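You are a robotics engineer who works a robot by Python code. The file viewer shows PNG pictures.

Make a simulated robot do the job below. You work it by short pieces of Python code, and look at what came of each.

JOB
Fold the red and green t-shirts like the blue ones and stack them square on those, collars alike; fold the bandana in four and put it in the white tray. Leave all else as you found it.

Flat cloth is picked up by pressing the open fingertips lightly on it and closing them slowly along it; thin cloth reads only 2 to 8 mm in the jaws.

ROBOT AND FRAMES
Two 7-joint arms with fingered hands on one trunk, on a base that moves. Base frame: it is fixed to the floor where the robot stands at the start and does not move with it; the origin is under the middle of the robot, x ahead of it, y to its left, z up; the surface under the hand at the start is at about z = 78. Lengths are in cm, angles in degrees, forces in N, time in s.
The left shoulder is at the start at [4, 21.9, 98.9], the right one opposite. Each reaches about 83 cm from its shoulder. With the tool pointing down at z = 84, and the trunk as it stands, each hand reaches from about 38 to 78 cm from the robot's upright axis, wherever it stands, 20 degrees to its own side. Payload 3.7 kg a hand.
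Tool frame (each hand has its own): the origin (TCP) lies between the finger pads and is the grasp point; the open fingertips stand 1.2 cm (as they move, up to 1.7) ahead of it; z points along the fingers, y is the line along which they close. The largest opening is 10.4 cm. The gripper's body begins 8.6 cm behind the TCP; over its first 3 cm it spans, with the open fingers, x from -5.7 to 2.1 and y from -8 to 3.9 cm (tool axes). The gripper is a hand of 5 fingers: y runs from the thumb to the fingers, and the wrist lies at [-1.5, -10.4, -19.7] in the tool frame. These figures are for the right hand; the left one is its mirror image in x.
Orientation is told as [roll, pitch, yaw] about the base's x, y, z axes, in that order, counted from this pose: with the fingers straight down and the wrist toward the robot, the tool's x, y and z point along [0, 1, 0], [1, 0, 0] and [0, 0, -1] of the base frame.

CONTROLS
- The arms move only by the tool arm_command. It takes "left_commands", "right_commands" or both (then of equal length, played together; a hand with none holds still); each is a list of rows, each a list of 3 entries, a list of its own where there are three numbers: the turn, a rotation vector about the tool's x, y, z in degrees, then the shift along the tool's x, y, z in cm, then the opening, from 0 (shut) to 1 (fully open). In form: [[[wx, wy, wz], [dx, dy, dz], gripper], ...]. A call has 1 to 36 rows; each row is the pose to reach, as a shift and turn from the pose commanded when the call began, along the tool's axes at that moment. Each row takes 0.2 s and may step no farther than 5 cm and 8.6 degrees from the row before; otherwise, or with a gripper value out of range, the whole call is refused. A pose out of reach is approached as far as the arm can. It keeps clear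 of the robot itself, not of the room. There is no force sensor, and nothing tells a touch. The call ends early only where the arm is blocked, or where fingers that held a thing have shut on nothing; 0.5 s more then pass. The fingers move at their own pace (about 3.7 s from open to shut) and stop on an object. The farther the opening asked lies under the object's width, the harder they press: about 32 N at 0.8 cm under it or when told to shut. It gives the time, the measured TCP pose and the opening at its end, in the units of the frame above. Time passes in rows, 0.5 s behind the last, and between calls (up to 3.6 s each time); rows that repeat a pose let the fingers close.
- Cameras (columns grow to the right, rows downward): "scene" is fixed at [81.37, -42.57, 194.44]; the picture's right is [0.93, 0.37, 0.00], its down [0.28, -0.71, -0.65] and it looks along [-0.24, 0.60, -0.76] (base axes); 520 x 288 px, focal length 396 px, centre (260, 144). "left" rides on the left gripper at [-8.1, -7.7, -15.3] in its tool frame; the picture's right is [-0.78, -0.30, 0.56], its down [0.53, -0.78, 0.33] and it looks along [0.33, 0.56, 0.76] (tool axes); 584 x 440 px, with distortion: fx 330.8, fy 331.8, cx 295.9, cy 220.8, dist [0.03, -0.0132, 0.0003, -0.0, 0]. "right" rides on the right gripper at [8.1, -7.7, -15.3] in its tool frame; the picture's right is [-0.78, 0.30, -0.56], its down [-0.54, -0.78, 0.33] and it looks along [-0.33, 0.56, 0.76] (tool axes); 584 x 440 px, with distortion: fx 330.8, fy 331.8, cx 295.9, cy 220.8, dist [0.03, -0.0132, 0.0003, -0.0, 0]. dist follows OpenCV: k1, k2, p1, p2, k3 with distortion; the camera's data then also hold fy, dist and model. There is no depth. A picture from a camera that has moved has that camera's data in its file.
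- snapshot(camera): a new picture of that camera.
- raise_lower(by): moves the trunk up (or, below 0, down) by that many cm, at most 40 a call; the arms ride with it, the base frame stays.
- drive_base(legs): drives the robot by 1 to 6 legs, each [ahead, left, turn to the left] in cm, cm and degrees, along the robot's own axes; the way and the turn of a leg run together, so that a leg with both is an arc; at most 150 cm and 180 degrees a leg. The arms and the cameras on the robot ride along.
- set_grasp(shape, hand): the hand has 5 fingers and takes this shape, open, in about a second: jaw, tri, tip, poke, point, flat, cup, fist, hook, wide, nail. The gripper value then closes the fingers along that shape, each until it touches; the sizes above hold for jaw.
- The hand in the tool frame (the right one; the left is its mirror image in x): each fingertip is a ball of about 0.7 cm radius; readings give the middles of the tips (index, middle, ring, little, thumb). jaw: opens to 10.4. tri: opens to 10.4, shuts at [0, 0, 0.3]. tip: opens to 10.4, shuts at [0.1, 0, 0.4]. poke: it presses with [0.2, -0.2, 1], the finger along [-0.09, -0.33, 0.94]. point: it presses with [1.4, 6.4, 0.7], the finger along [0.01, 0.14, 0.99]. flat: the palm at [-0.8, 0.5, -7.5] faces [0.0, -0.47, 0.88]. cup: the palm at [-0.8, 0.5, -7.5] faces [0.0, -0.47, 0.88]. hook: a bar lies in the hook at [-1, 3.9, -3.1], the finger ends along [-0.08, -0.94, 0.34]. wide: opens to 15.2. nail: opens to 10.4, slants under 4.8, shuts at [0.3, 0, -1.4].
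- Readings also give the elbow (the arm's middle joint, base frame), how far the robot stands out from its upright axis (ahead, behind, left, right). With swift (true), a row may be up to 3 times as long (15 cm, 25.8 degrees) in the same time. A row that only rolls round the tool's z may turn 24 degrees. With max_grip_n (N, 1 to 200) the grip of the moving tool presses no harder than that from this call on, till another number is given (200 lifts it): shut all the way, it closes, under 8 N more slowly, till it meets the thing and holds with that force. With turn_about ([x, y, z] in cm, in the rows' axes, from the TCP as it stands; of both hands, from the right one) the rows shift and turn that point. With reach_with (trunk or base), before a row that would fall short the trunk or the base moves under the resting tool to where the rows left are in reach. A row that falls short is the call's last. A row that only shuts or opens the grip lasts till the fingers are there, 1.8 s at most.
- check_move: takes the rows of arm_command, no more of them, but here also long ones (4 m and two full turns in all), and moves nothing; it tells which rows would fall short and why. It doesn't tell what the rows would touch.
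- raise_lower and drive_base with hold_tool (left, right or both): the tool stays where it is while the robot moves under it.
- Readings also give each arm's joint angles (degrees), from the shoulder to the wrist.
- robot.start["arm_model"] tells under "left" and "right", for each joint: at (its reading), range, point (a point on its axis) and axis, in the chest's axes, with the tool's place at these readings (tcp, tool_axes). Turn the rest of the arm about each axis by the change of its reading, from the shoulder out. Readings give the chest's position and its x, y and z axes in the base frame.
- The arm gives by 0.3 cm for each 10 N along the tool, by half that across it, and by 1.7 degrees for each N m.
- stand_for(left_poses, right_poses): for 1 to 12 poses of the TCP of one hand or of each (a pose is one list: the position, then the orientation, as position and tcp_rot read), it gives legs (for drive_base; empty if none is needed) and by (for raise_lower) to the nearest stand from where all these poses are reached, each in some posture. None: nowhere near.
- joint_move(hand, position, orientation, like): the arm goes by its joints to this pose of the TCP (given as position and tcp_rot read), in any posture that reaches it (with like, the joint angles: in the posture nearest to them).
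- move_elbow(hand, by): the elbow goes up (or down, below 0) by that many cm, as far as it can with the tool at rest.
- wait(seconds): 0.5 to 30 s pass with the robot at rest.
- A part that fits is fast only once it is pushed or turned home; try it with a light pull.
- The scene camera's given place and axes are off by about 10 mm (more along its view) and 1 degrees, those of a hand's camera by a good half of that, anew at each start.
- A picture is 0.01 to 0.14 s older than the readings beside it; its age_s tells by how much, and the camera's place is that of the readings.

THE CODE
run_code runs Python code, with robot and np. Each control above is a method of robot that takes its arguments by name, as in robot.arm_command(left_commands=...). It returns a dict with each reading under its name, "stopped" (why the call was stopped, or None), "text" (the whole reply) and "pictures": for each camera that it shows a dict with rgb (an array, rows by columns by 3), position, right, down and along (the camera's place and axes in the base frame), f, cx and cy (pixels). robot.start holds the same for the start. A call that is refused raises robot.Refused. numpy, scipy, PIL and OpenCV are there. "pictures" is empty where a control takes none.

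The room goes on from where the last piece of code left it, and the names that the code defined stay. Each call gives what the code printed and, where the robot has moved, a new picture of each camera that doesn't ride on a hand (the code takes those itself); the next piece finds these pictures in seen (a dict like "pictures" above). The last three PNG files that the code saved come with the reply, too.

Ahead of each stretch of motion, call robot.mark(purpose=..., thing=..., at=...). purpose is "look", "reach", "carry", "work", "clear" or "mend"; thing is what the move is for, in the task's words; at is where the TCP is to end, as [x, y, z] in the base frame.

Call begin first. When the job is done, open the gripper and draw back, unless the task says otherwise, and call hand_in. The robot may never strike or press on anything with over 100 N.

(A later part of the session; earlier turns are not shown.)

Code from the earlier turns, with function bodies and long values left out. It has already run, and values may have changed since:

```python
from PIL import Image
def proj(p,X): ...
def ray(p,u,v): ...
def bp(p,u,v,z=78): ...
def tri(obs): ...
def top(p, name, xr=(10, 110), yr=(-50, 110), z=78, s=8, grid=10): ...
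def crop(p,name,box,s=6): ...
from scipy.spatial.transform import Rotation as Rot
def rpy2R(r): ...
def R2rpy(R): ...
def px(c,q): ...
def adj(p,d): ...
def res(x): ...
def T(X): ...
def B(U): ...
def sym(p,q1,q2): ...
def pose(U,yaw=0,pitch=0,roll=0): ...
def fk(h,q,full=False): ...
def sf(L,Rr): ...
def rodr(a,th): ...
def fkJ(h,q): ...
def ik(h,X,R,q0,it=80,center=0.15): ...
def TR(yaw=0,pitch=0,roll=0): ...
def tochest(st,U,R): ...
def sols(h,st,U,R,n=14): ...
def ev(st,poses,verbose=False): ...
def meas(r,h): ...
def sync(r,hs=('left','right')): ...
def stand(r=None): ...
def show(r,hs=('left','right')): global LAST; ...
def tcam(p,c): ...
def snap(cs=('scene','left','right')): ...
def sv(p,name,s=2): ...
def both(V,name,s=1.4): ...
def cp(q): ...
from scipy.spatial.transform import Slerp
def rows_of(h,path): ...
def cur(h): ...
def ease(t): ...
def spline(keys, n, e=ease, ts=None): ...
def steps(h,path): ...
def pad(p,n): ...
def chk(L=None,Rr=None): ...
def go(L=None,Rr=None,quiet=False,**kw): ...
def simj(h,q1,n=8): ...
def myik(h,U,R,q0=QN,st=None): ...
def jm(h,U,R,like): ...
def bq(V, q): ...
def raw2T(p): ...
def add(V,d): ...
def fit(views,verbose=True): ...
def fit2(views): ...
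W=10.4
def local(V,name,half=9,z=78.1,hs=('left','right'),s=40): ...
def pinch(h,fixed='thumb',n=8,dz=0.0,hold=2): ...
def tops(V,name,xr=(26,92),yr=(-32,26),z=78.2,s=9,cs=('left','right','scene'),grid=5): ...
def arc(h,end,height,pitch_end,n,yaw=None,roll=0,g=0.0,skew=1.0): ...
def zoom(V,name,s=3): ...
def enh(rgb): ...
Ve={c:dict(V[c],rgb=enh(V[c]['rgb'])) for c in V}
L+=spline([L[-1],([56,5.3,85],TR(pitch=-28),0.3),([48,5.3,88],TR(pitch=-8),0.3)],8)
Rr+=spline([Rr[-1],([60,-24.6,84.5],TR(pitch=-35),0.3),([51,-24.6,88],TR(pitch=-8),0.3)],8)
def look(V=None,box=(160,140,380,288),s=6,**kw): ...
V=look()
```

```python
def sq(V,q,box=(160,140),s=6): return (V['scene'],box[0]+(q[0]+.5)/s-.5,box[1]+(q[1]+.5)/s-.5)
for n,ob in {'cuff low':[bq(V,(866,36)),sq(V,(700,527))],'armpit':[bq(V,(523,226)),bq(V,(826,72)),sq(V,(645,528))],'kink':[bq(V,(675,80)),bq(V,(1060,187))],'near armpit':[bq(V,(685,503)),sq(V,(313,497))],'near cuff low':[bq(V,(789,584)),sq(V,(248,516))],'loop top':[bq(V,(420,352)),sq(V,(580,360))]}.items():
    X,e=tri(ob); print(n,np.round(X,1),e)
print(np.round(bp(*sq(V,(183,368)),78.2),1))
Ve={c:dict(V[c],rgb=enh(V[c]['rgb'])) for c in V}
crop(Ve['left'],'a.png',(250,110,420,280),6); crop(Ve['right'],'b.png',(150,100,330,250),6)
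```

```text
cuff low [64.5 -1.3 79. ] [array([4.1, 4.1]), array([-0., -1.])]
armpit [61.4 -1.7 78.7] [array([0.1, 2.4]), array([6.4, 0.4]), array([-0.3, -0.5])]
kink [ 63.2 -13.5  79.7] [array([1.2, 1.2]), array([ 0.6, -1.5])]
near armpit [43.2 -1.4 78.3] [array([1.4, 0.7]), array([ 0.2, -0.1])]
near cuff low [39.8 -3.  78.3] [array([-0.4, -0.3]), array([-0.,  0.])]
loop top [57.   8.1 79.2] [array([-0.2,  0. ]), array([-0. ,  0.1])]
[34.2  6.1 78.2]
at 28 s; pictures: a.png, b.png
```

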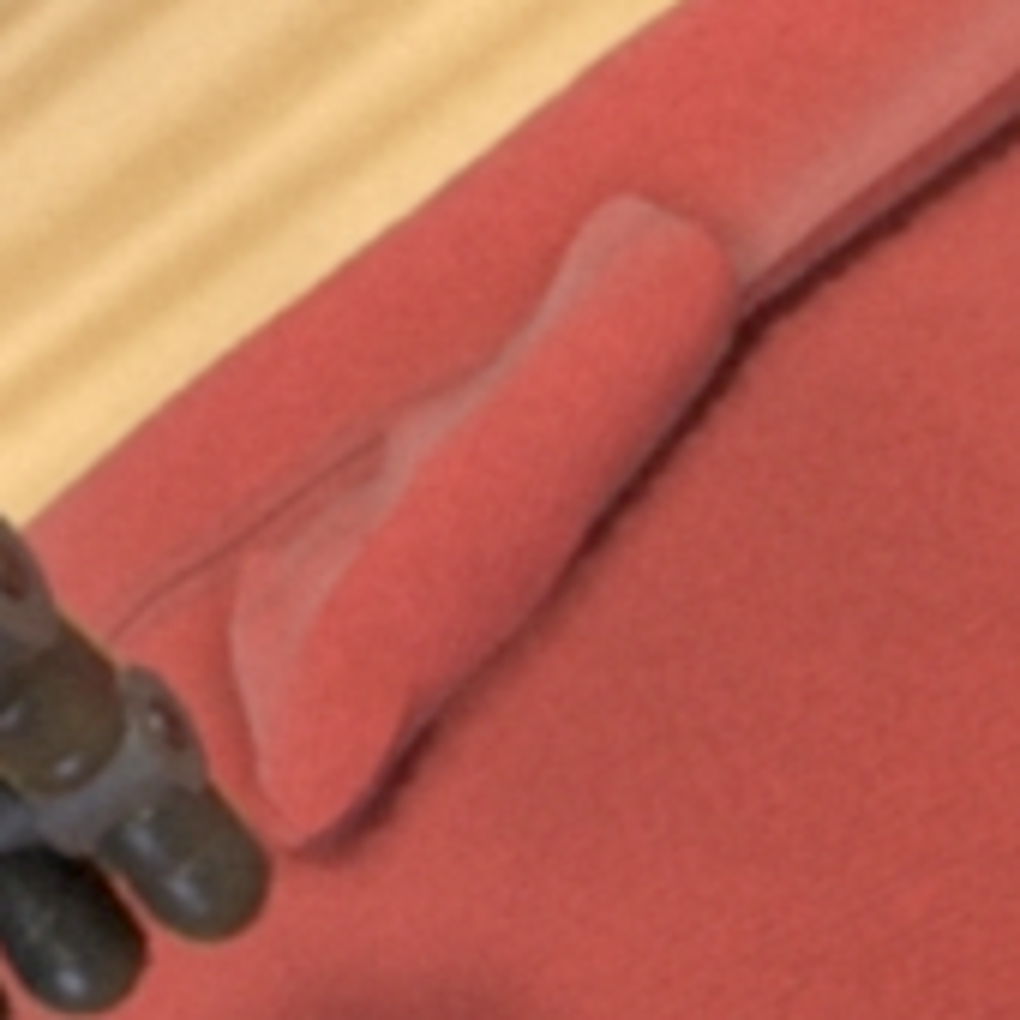

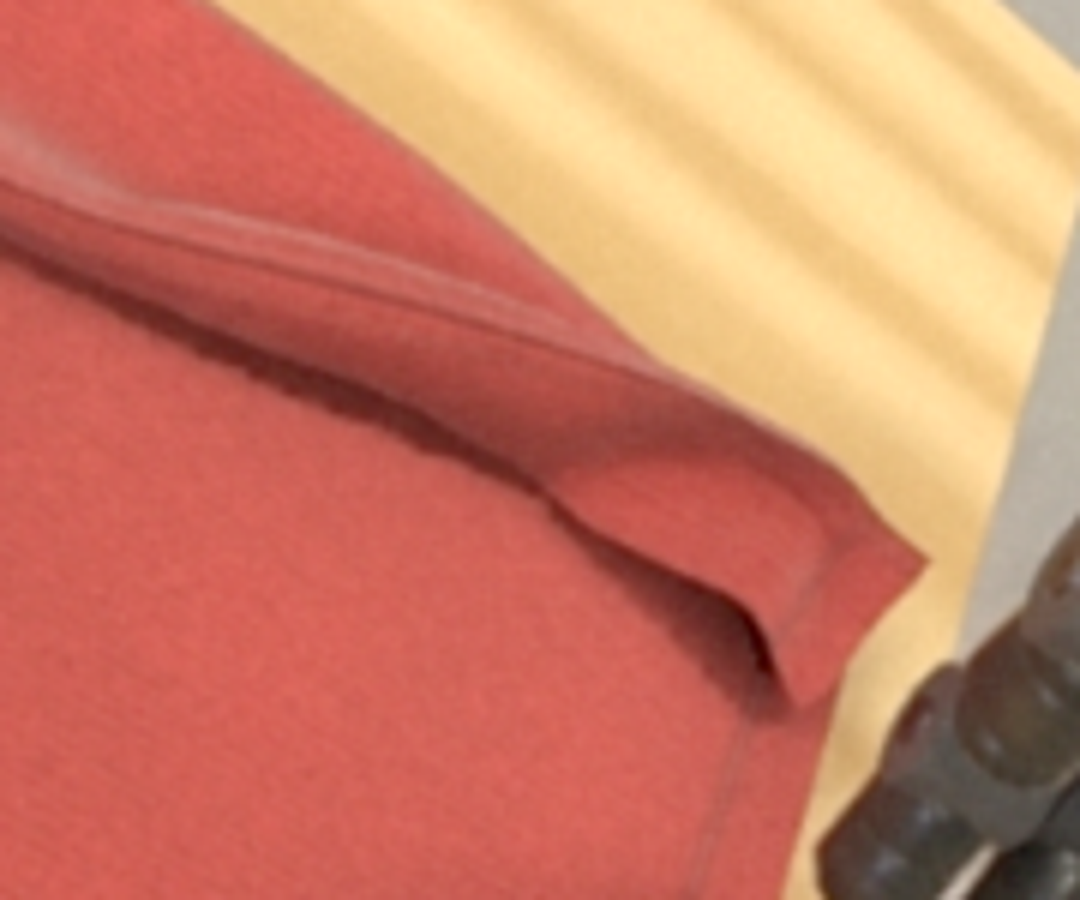

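```python
robot.mark(purpose='mend',thing='red t-shirt, smooth the far flap',at=list(B([52,3.5,81])))
P25=TR(pitch=25)
L=spline([cur('left'),([60,3.2,85],TR(pitch=18),0.3),([63.6,3.0,81.1],P25,0.3)],8)
Rr=spline([cur('right'),([64,-23.5,85],TR(pitch=18),0.3),([67.8,-23.2,81.3],P25,0.3)],8)
L+=spline([L[-1],([51.5,3.6,80.9],P25,0.3)],10)
Rr+=spline([Rr[-1],([58,-23.2,81.1],P25,0.3)],10)
L+=spline([L[-1],([47,5,87],TR(pitch=8),0.25)],4)
Rr+=spline([Rr[-1],([51,-24.5,87],TR(pitch=8),0.25)],4)
chk(L,Rr)
r=go(L,Rr); V=look()
```

```text
CHECK every row is in reach
left fingertips at the last pose, as now bent (base frame): [[45.9, 18.0, 86.3], [45.5, 19.6, 86.3], [45.1, 21.2, 86.7], [45.1, 22.7, 87.8], [41.5, 17.3, 87.0]]
right fingertips at the last pose, as now bent (base frame): [[57.7, -8.1, 86.3], [58.3, -9.7, 86.3], [58.8, -11.3, 86.7], [59.6, -12.6, 87.8], [53.6, -9.9, 87.0]]
t 32.8 stopped None stand [  9.3   2.5  -9.9 117.8]
left [46.98  5.01 87.03] rpy [0.  8.1 0. ] w 2.37 err [-0.02  0.01  0.03] q [  48   32  -69  130   30 -109   86] elb [ 41.  35. 100.]
    tips [[-0.6, 1.97, 0.55], [1.1, 1.93, 0.4], [2.75, 1.94, 0.0], [-0.04, -1.93, 0.32]]
right [ 51.04 -24.53  87.  ] rpy [ 0.1  7.8 -0.1] w 2.56 err [ 0.04 -0.03  0.  ] q [ 47  50 -56 116  45 -79  46] elb [ 22. -45. 104.]
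    tips [[0.59, 2.0, 0.44], [-1.16, 1.96, 0.46], [-2.8, 2.08, -0.02], [0.01, -2.07, 0.26]]
at 33 s; pictures: scene, b.png, a.png, c.png
```

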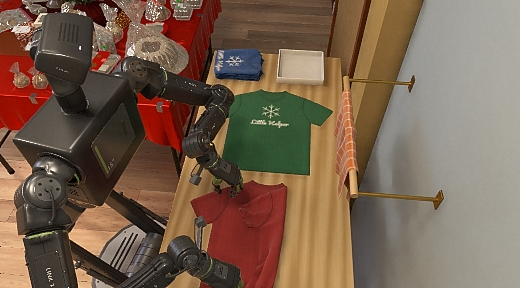

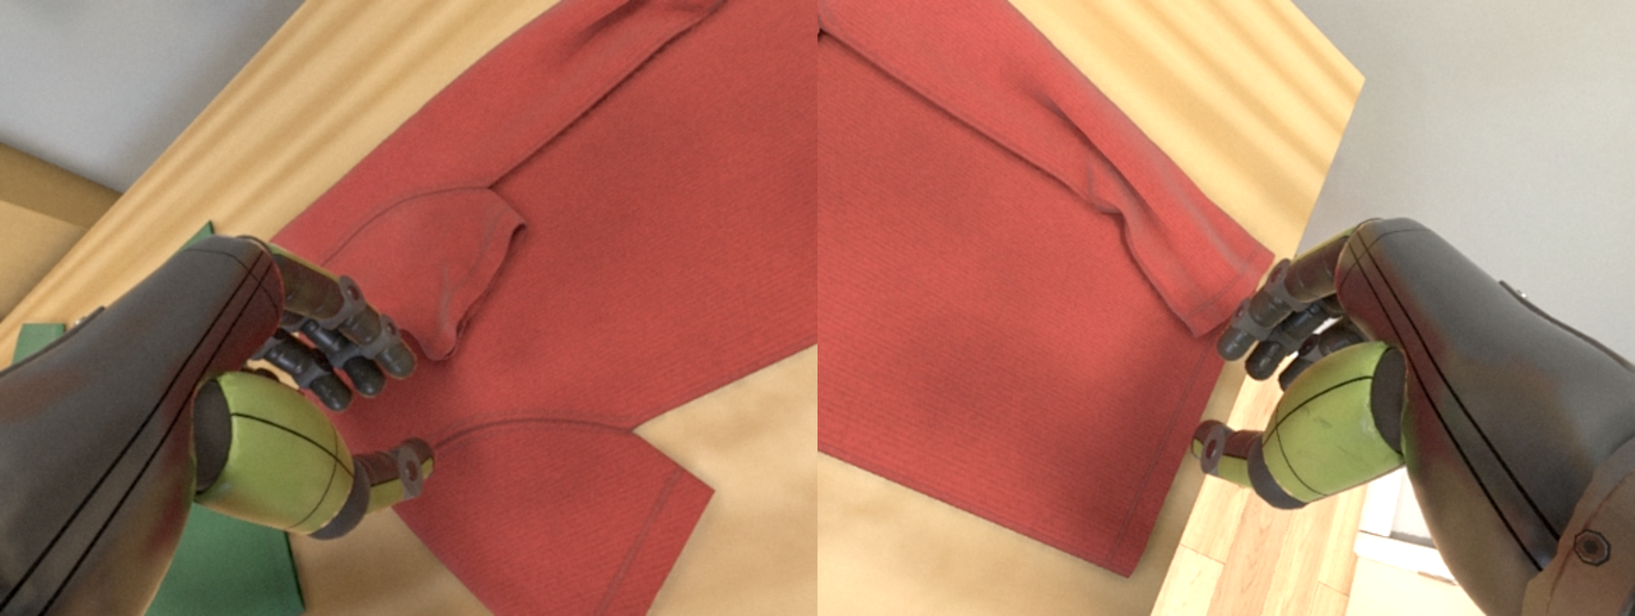

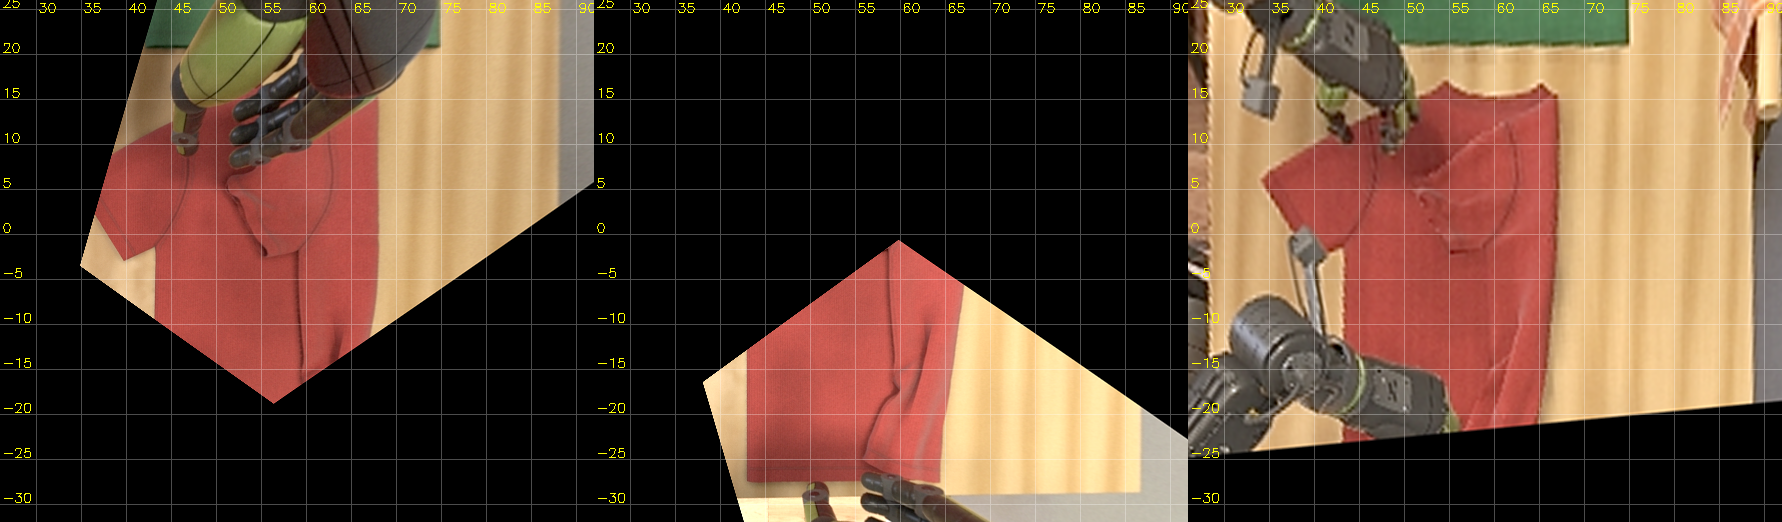

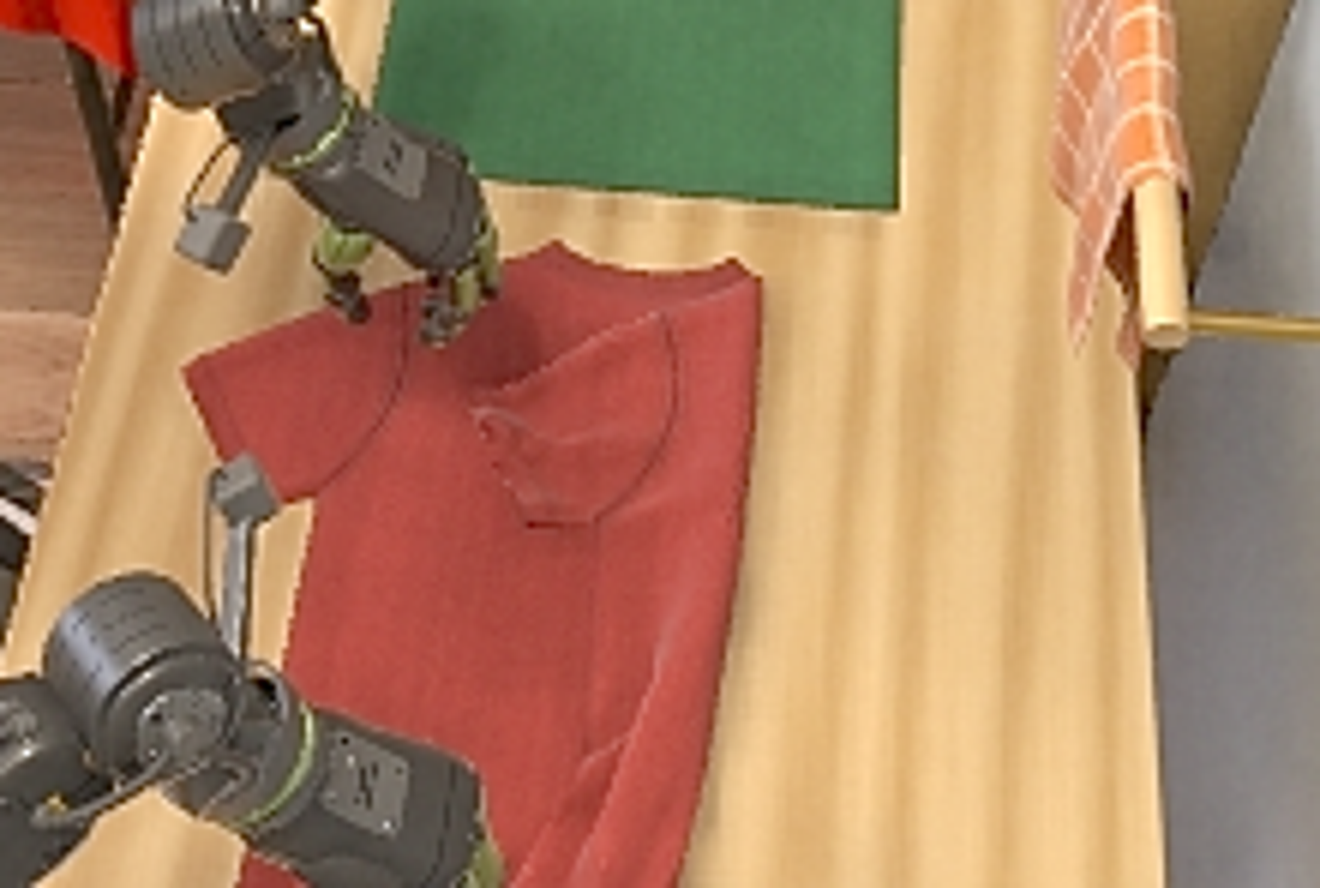

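```python
robot.mark(purpose='mend',thing='red t-shirt, slide the far flap back to its line',at=list(B([64.5,4.5,79.7])))
PV=TR(pitch=-1.5)
L=spline([cur('left'),([58,4.5,84],TR(pitch=2),0.25),([61,4.5,79.7],PV,0.25)],7)
Rr=spline([cur('right'),([57.5,-23,84],TR(pitch=2),0.25),([59.3,-22.8,79.7],PV,0.25)],7)
L+=spline([L[-1],([64.5,4.7,79.7],PV,0.25)],8)
Rr+=spline([Rr[-1],([66.3,-23.6,79.7],PV,0.25)],8)
r=go(L,Rr); V=look()
```

```text
t 36.7 stopped None stand [  9.5   2.6 -10.  117.9]
left [64.51  4.72 79.71] rpy [ 0.1 -1.4  0.2] w 2.62 err [0.01 0.02 0.01] q [ 51  29 -71  94  20 -78  74] elb [ 42.  33. 100.]
    tips [[-0.6, 1.96, 0.41], [1.1, 1.93, 0.4], [2.77, 2.06, 0.03], [0.09, -2.09, 0.33]]
right [ 66.38 -23.58  79.69] rpy [-0.  -1.3  0. ] w 2.53 err [ 0.08  0.02 -0.01] q [ 50  30 -60  78  35 -57  36] elb [ 29. -38. 101.]
    tips [[0.59, 2.0, 0.44], [-1.16, 1.96, 0.46], [-2.8, 2.08, -0.02], [0.01, -2.07, 0.26]]
at 37 s; pictures: scene, b.png, a.png, c.png
```

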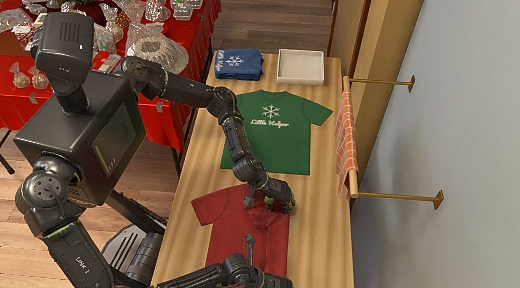

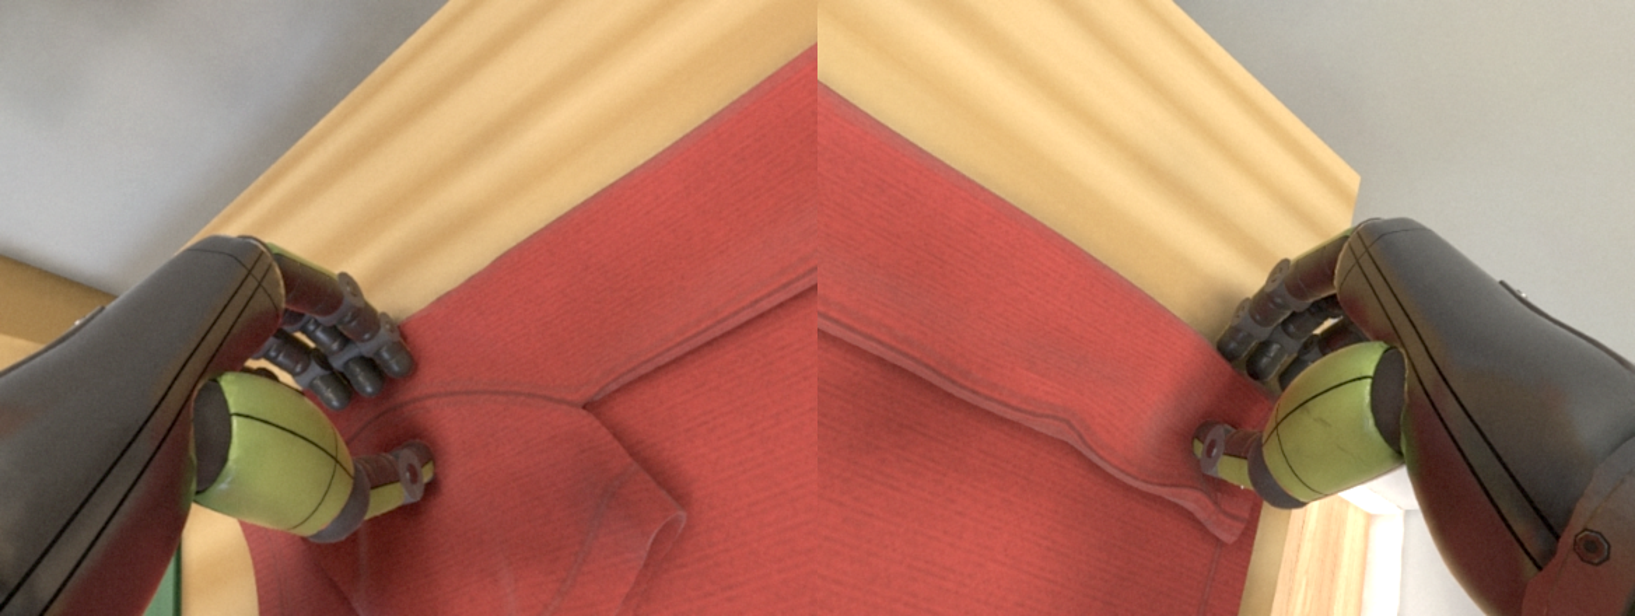

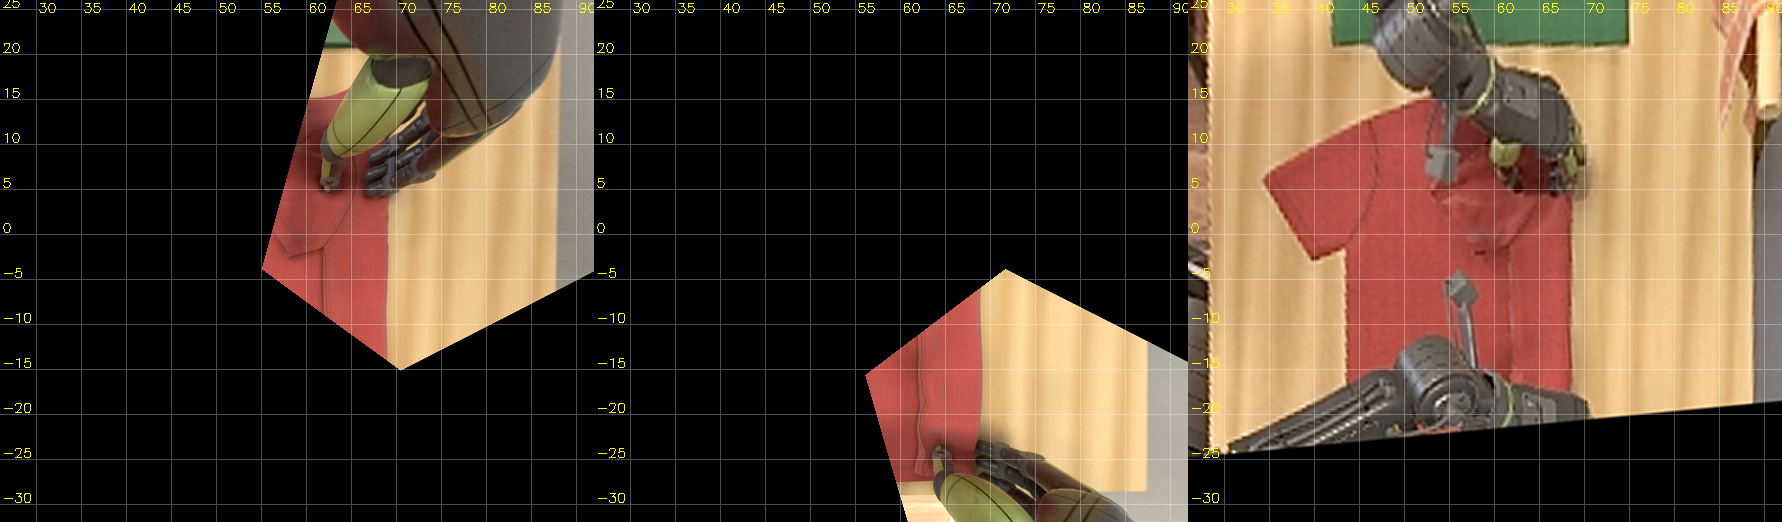

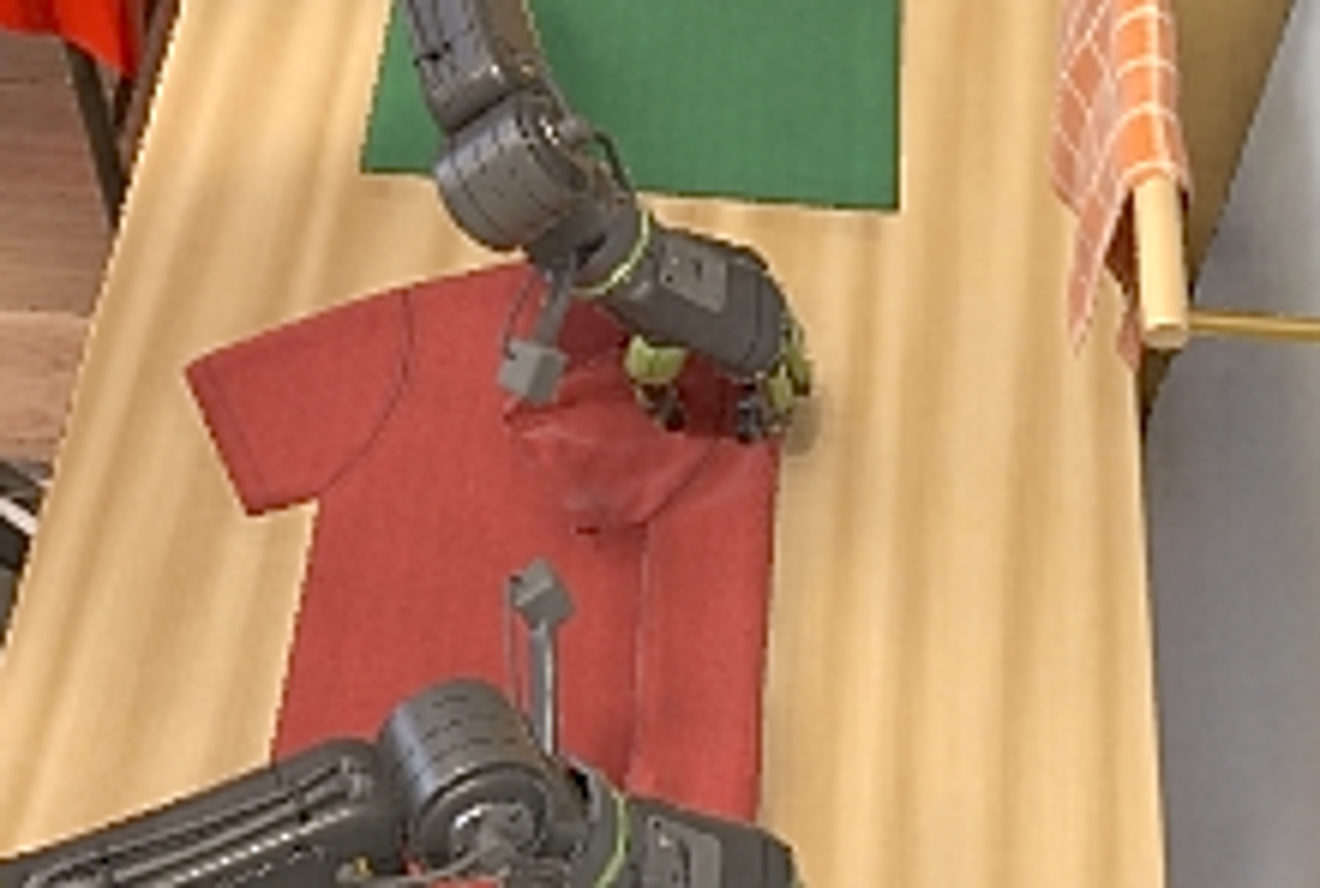

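```python
robot.mark(purpose='reach',thing='red t-shirt, near sleeve and hem corner',at=list(B([37,5.3,80.6])))
RL=TR(yaw=-15)@Rot.from_euler('x',-1.5,degrees=True).as_matrix()
print(np.round(RL[:,1],3),np.round(PV[:,1],3))
def YP(yaw,pitch=-1.5,roll=0): return TR(yaw=yaw,pitch=pitch,roll=roll)
RL=YP(-15)
L=spline([cur('left'),([63.8,4.7,82.5],PV,0.25),([50,5,85],YP(-8),0.25),([38.5,5.2,83],RL,0.25),([37.0,5.2,80.6],RL,0.25)],14)
Rr=spline([cur('right'),([65.8,-23.6,82.5],PV,0.25),([56,-24.5,84.5],PV,0.25),([46.5,-25.2,82.5],PV,0.25),([45.3,-25.3,80.6],PV,0.25)],14)
chk(L,Rr)
r=go(L,Rr); V=look(); local(V,'a.png')
```

```text
[ 0.966 -0.259  0.026] [1.    0.    0.026]
CHECK every row is in reach
left fingertips at the last pose, as now bent (base frame): [[36.1, 14.8, 80.3], [36.0, 16.5, 80.3], [36.1, 18.2, 80.7], [36.2, 19.7, 81.9], [32.0, 15.3, 80.2]]
right fingertips at the last pose, as now bent (base frame): [[52.3, -10.5, 80.3], [52.8, -12.1, 80.3], [53.4, -13.7, 80.7], [53.9, -15.1, 81.9], [48.6, -12.2, 80.2]]
t 40.0 stopped None stand [  9.3   2.5 -10.  117.8]
left [36.89  5.16 80.66] rpy [ -0.1  -1.7 -15.2] w 2.62 err [-0.11 -0.04  0.06] q [  35   36  -91  140   -4 -102   86] elb [35. 37. 96.]
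    tips [[-0.6, 1.96, 0.41], [1.1, 1.93, 0.4], [2.77, 2.06, 0.03], [0.09, -2.09, 0.33]]
right [ 45.27 -25.25  80.59] rpy [ 0.2 -1.4 -0.2] w 2.53 err [-0.03  0.05 -0.01] q [ 29  60 -59 126  22 -62  58] elb [ 14. -48. 103.]
    tips [[0.59, 2.0, 0.44], [-1.16, 1.96, 0.46], [-2.8, 2.08, -0.02], [0.01, -2.07, 0.26]]
at 40 s; pictures: scene, b.png, c.png, a.png
```

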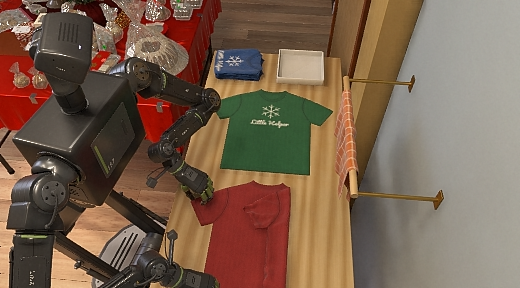

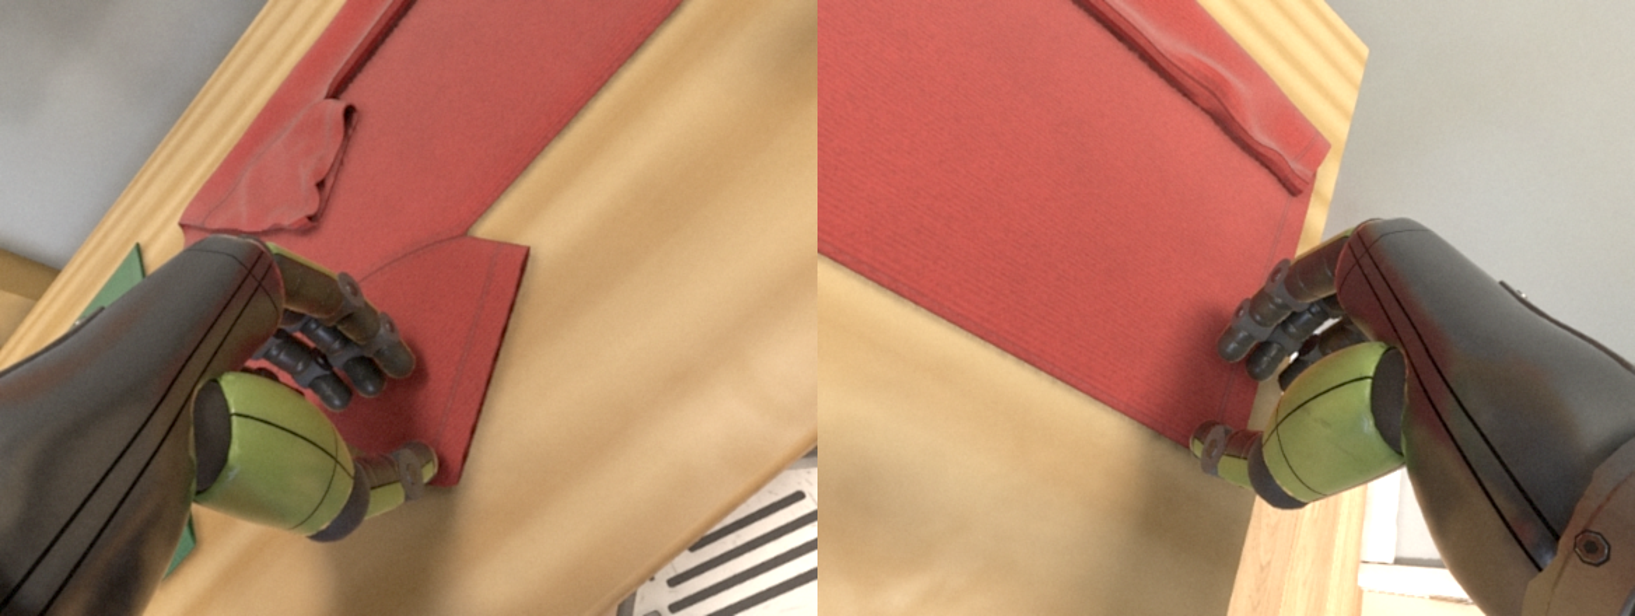

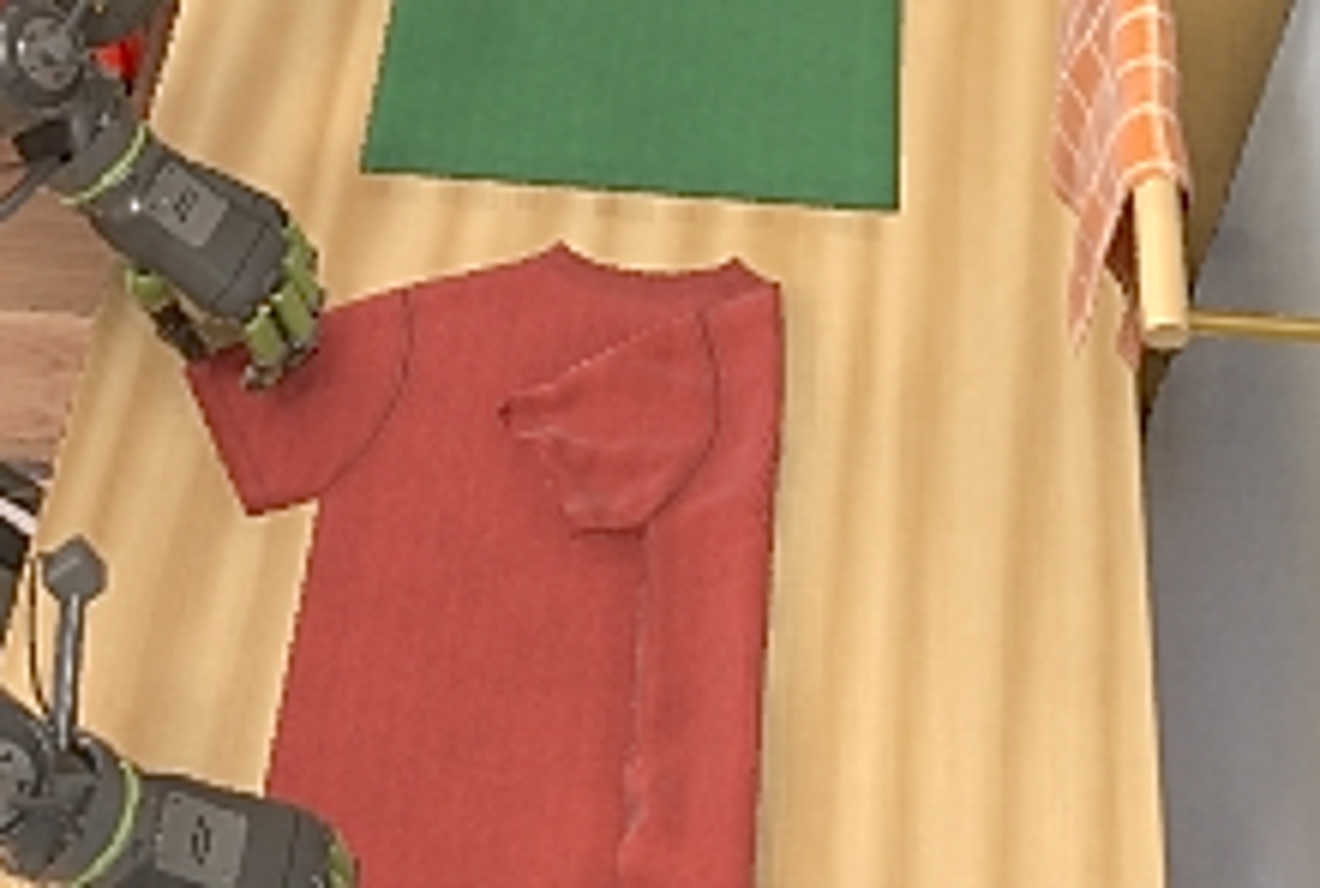

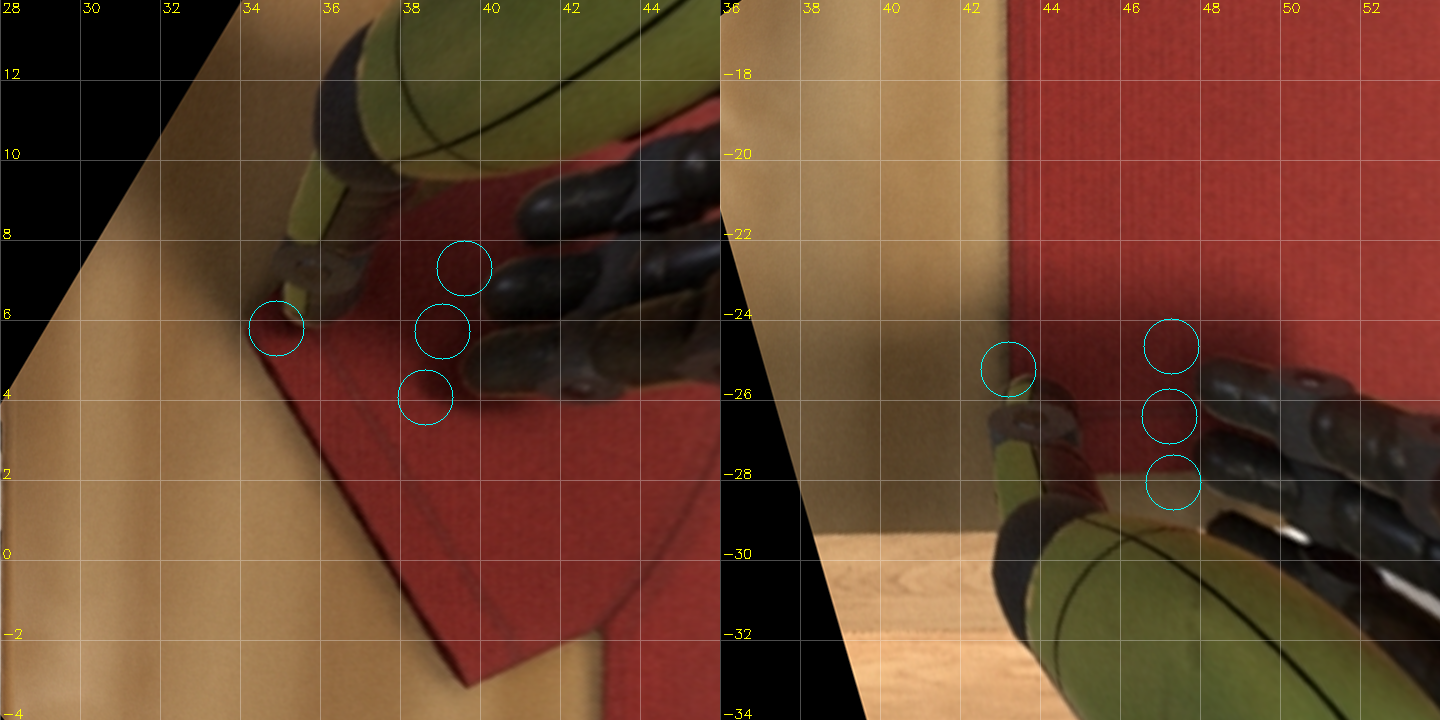

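```python
def pinch2(start,fixed='thumb',n=None,dz=0.1,hold=2):
    # the thumb ends 0.3 cm past the middle, the fingers 0.85 cm short of it
    U,R,g=start; y=R[:,1].copy(); y[2]=0; y/=np.linalg.norm(y); half=g*W/2+0.72
    n=n or int(np.ceil(g*W/0.5))
    tot={'thumb':-(half+0.3),'fingers':half-0.85,None:-0.55}[fixed]
    p=[]
    for t in np.arange(1,n+1)/n:
        s={'thumb':-g*W/2,'fingers':tot,None:0}[fixed]*t
        p.append((np.array(U)+y*s+np.array([0,0,dz*t]),R,g*(1-t)))
    e=(np.array(U)+y*tot+np.array([0,0,dz]),R,0.0)
    return p+[e]*hold
robot.mark(purpose='work',thing='red t-shirt, pinch near side',at=list(B([38.1,4.9,79.1])))
L=spline([cur('left'),([37.05,5.1,79.05],RL,0.25)],3); Rr=spline([cur('right'),([45.55,-25.3,79.05],PV,0.25)],3)
L+=pinch2(L[-1],'fingers'); Rr+=pinch2(Rr[-1],'fingers')
r=go(L,Rr); V=look(); zoom({c:dict(V[c],rgb=enh(V[c]['rgb'])) for c in V},'b.png')
```

```text
t 43.4 stopped None stand [  9.2   2.6 -10.  117.8]
left [38.17  4.77 79.31] rpy [ -0.2  -1.9 -15.2] w 0.0 err [-0.01 -0.03  0.16] q [ 36  36 -91 137  -4 -98  86] elb [35. 38. 96.]
    tips [[-0.69, 1.0, 0.53], [1.04, -0.01, 0.35], [2.77, 0.07, 0.07], [-0.03, 0.35, -0.02]]
right [ 46.66 -25.28  79.18] rpy [ 0.2 -1.5 -0.2] w 0.16 err [-0.06  0.02  0.03] q [ 30  58 -61 121  22 -60  57] elb [ 15. -47. 103.]
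    tips [[0.61, 1.1, 0.43], [-1.1, 0.77, 0.43], [-2.81, 0.34, 0.06], [0.07, 0.34, -0.21]]
at 43 s; pictures: scene, a.png, c.png, b.png
```

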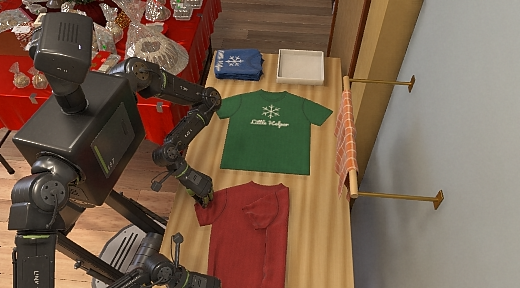

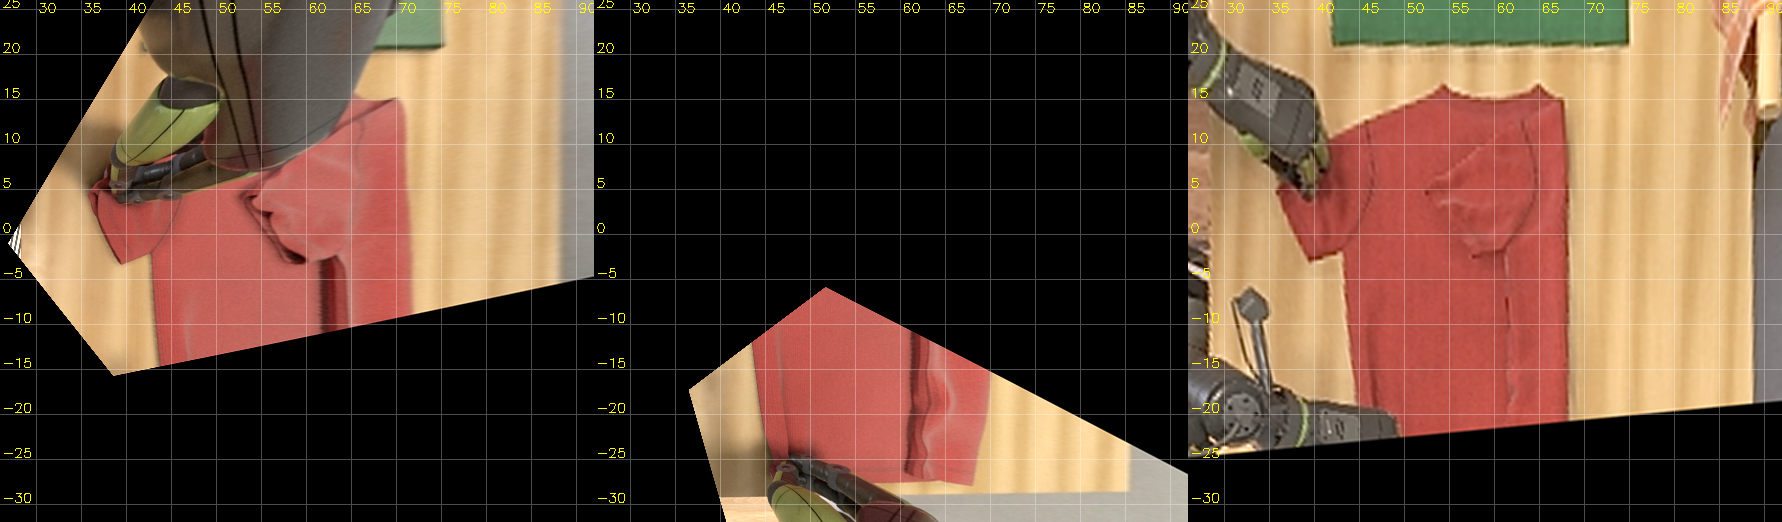

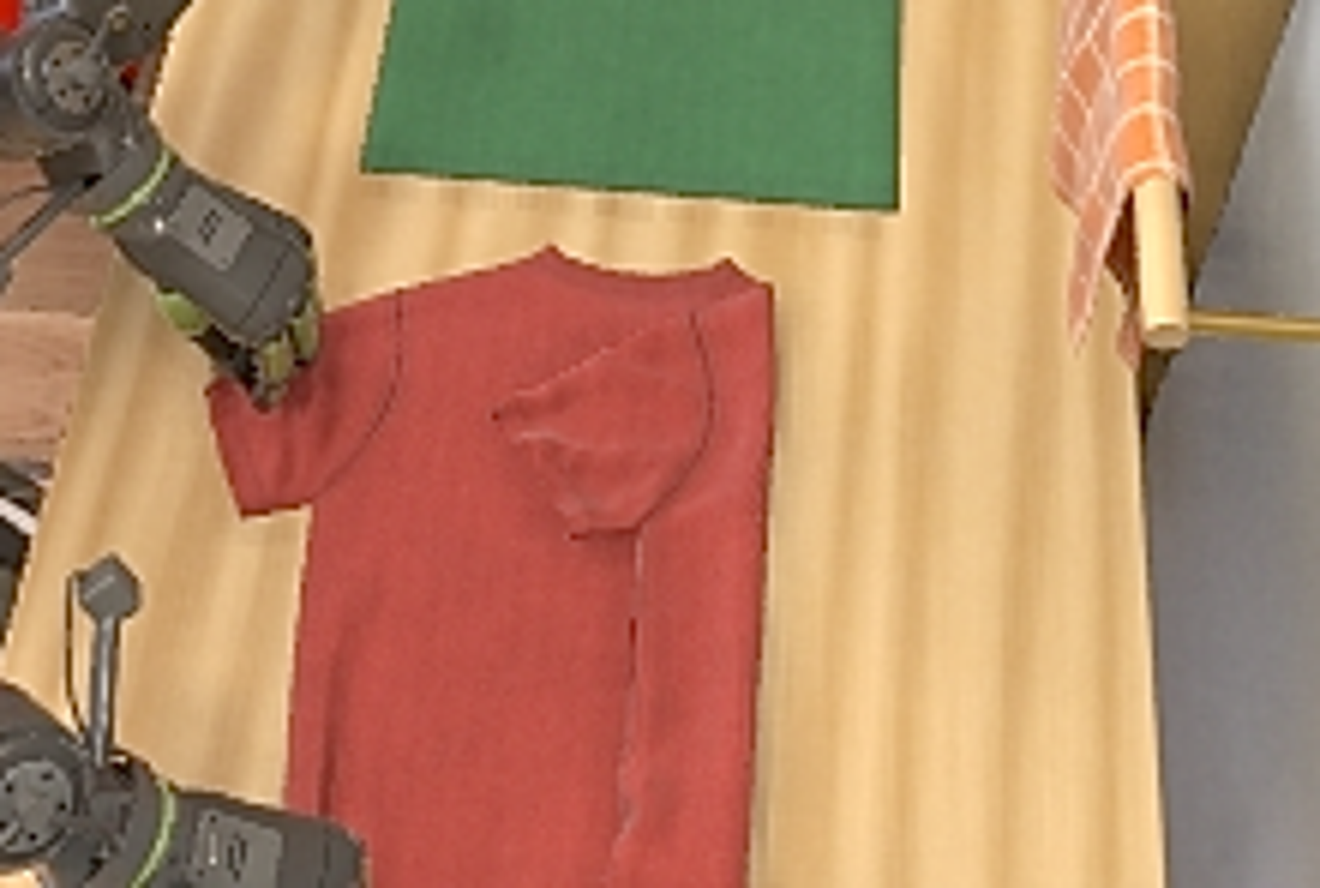

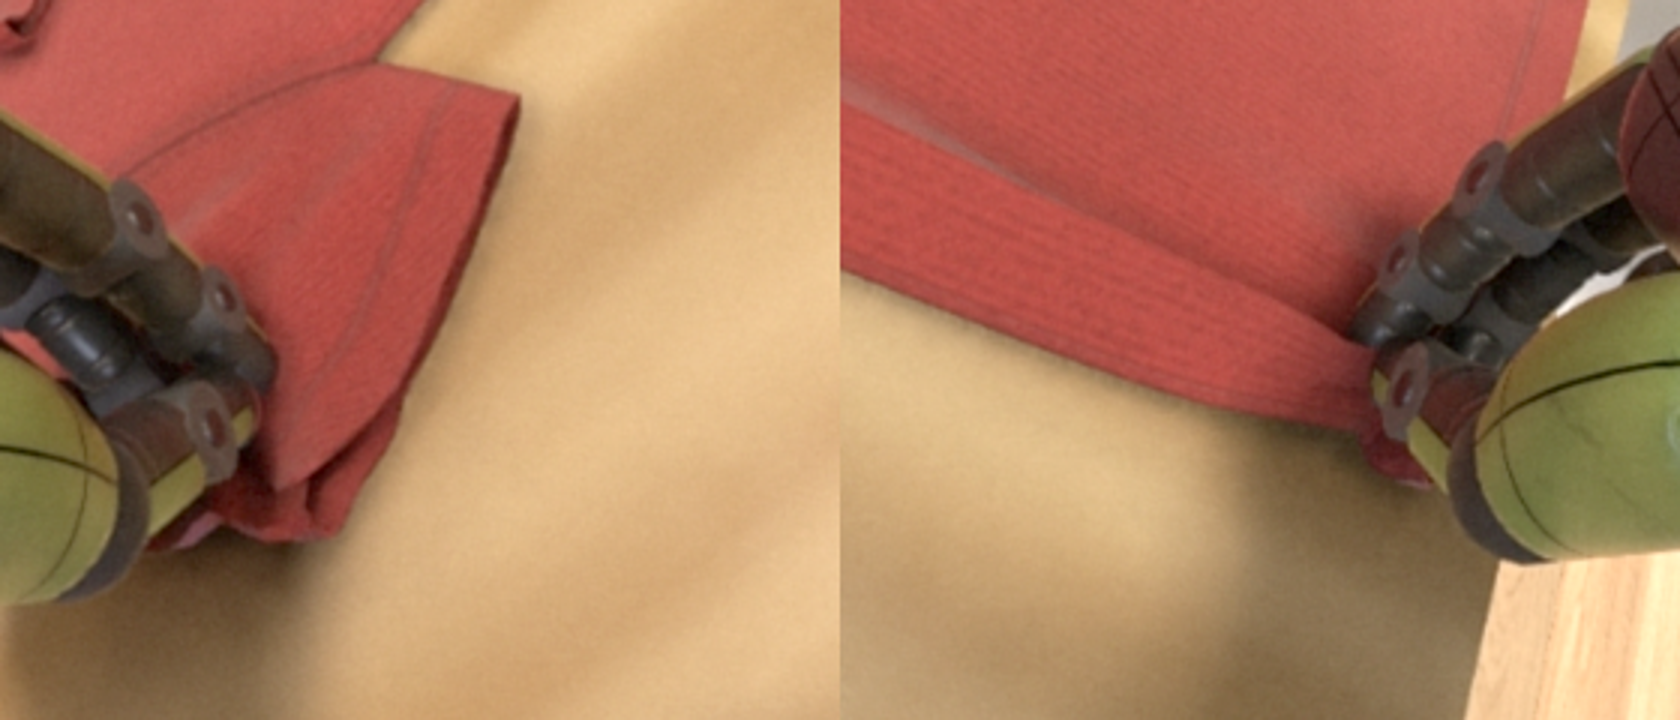

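```python
robot.mark(purpose='work',thing='red t-shirt, fold near side in',at=list(B([58,4.8,81.3])))
L=arc('left',[58.0,4.8,81.3],7.5,YP(0,35),16); Rr=arc('right',[53.0,-25.3,80.9],2.3,YP(0,42),16)
chk(L,Rr)
r=go(L,Rr); V=look()
```

```text
CHECK every row is in reach
left fingertips at the last pose, as now bent (base frame): [[55.0, 20.3, 80.3], [53.9, 21.9, 81.1], [53.5, 23.5, 81.3], [53.9, 25.2, 82.2], [54.5, 20.8, 81.1]]
right fingertips at the last pose, as now bent (base frame): [[58.2, -8.7, 79.9], [58.6, -10.4, 80.1], [59.0, -12.1, 80.7], [60.3, -13.2, 81.5], [58.3, -9.3, 80.8]]
!! t: 44.5
left_position: [36.74, 15.74, 82.66]
left_tcp_rot: [-0.4, 4.1, 3.4]
left_grip_width: 0.0
left_shape: jaw
left_fingertips: [[-0.66, 0.87, 0.59], [0.98, -0.15, 0.34], [2.83, 0.13, 0.05], [4.18, 0.26, -1.16], [-0.07, 0.35, 0.15]]
left_joint angles: [39.4, 34.6, -81.3, 138.6, 11.9, -102.9, 83.7]
left_elbow: [25.3, 45.5, 97.13]
right_position: [52.48, -11.09, 80.28]
right_tcp_rot: [0.2, 5.1, 16.2]
right_grip_width: 0.16
right_shape: jaw
right_fingertips: [[0.61, 1.1, 0.43], [-1.1, 0.77, 0.43], [-2.81, 0.34, 0.06], [-4.3, 0.47, -1.22], [0.07, 0.34, -0.21]]
right_joint angles: [36.3, 55.8, -60.3, 118.9, 33.3, -66.7, 51.5]
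right_elbow: [29.29, -40.02, 102.99]
left joints allow a turn about the tool's z of: [280.0, -10.0]
right joints allow a turn about the tool's z of: [60.0, -210.0]
trunk travel left (down, up): [-41.6, 5.5]
robot x, y, heading: [8.19, 4.85, 6.3]
stands out: [48.0, 33.0, 45.0, 55.0]
chest position: [8.28, 5.04, 117.86]
chest axes: [[0.9941, 0.1088, -0.0016], [-0.1088, 0.9941, 0.0006], [0.0017, -0.0004, 1.0]]
stopped in row 4 (left hand): the held thing left the tool; the commanded pose is now the measured one
t 44.5 stopped stopped in row 4 (left hand): the held thing left the tool; the commanded pose is now the measured one stand [  9.4   2.5 -10.  117.9]
left [39.68  4.82 82.66] rpy [ -0.4   4.1 -12.9] w 0.0 err [-18.32   0.02   1.36] q [  39   35  -81  139   12 -103   84] elb [37. 37. 97.]
    tips [[-0.66, 0.87, 0.59], [0.98, -0.15, 0.34], [2.83, 0.13, 0.05], [-0.07, 0.35, 0.15]]
right [ 47.27 -25.34  80.28] rpy [ 0.2  5.1 -0.1] w 0.16 err [-5.73 -0.04 -0.62] q [ 36  56 -60 119  33 -67  52] elb [ 17. -47. 103.]
    tips [[0.61, 1.1, 0.43], [-1.1, 0.77, 0.43], [-2.81, 0.34, 0.06], [0.07, 0.34, -0.21]]
at 45 s; pictures: scene, b.png, a.png, c.png
```

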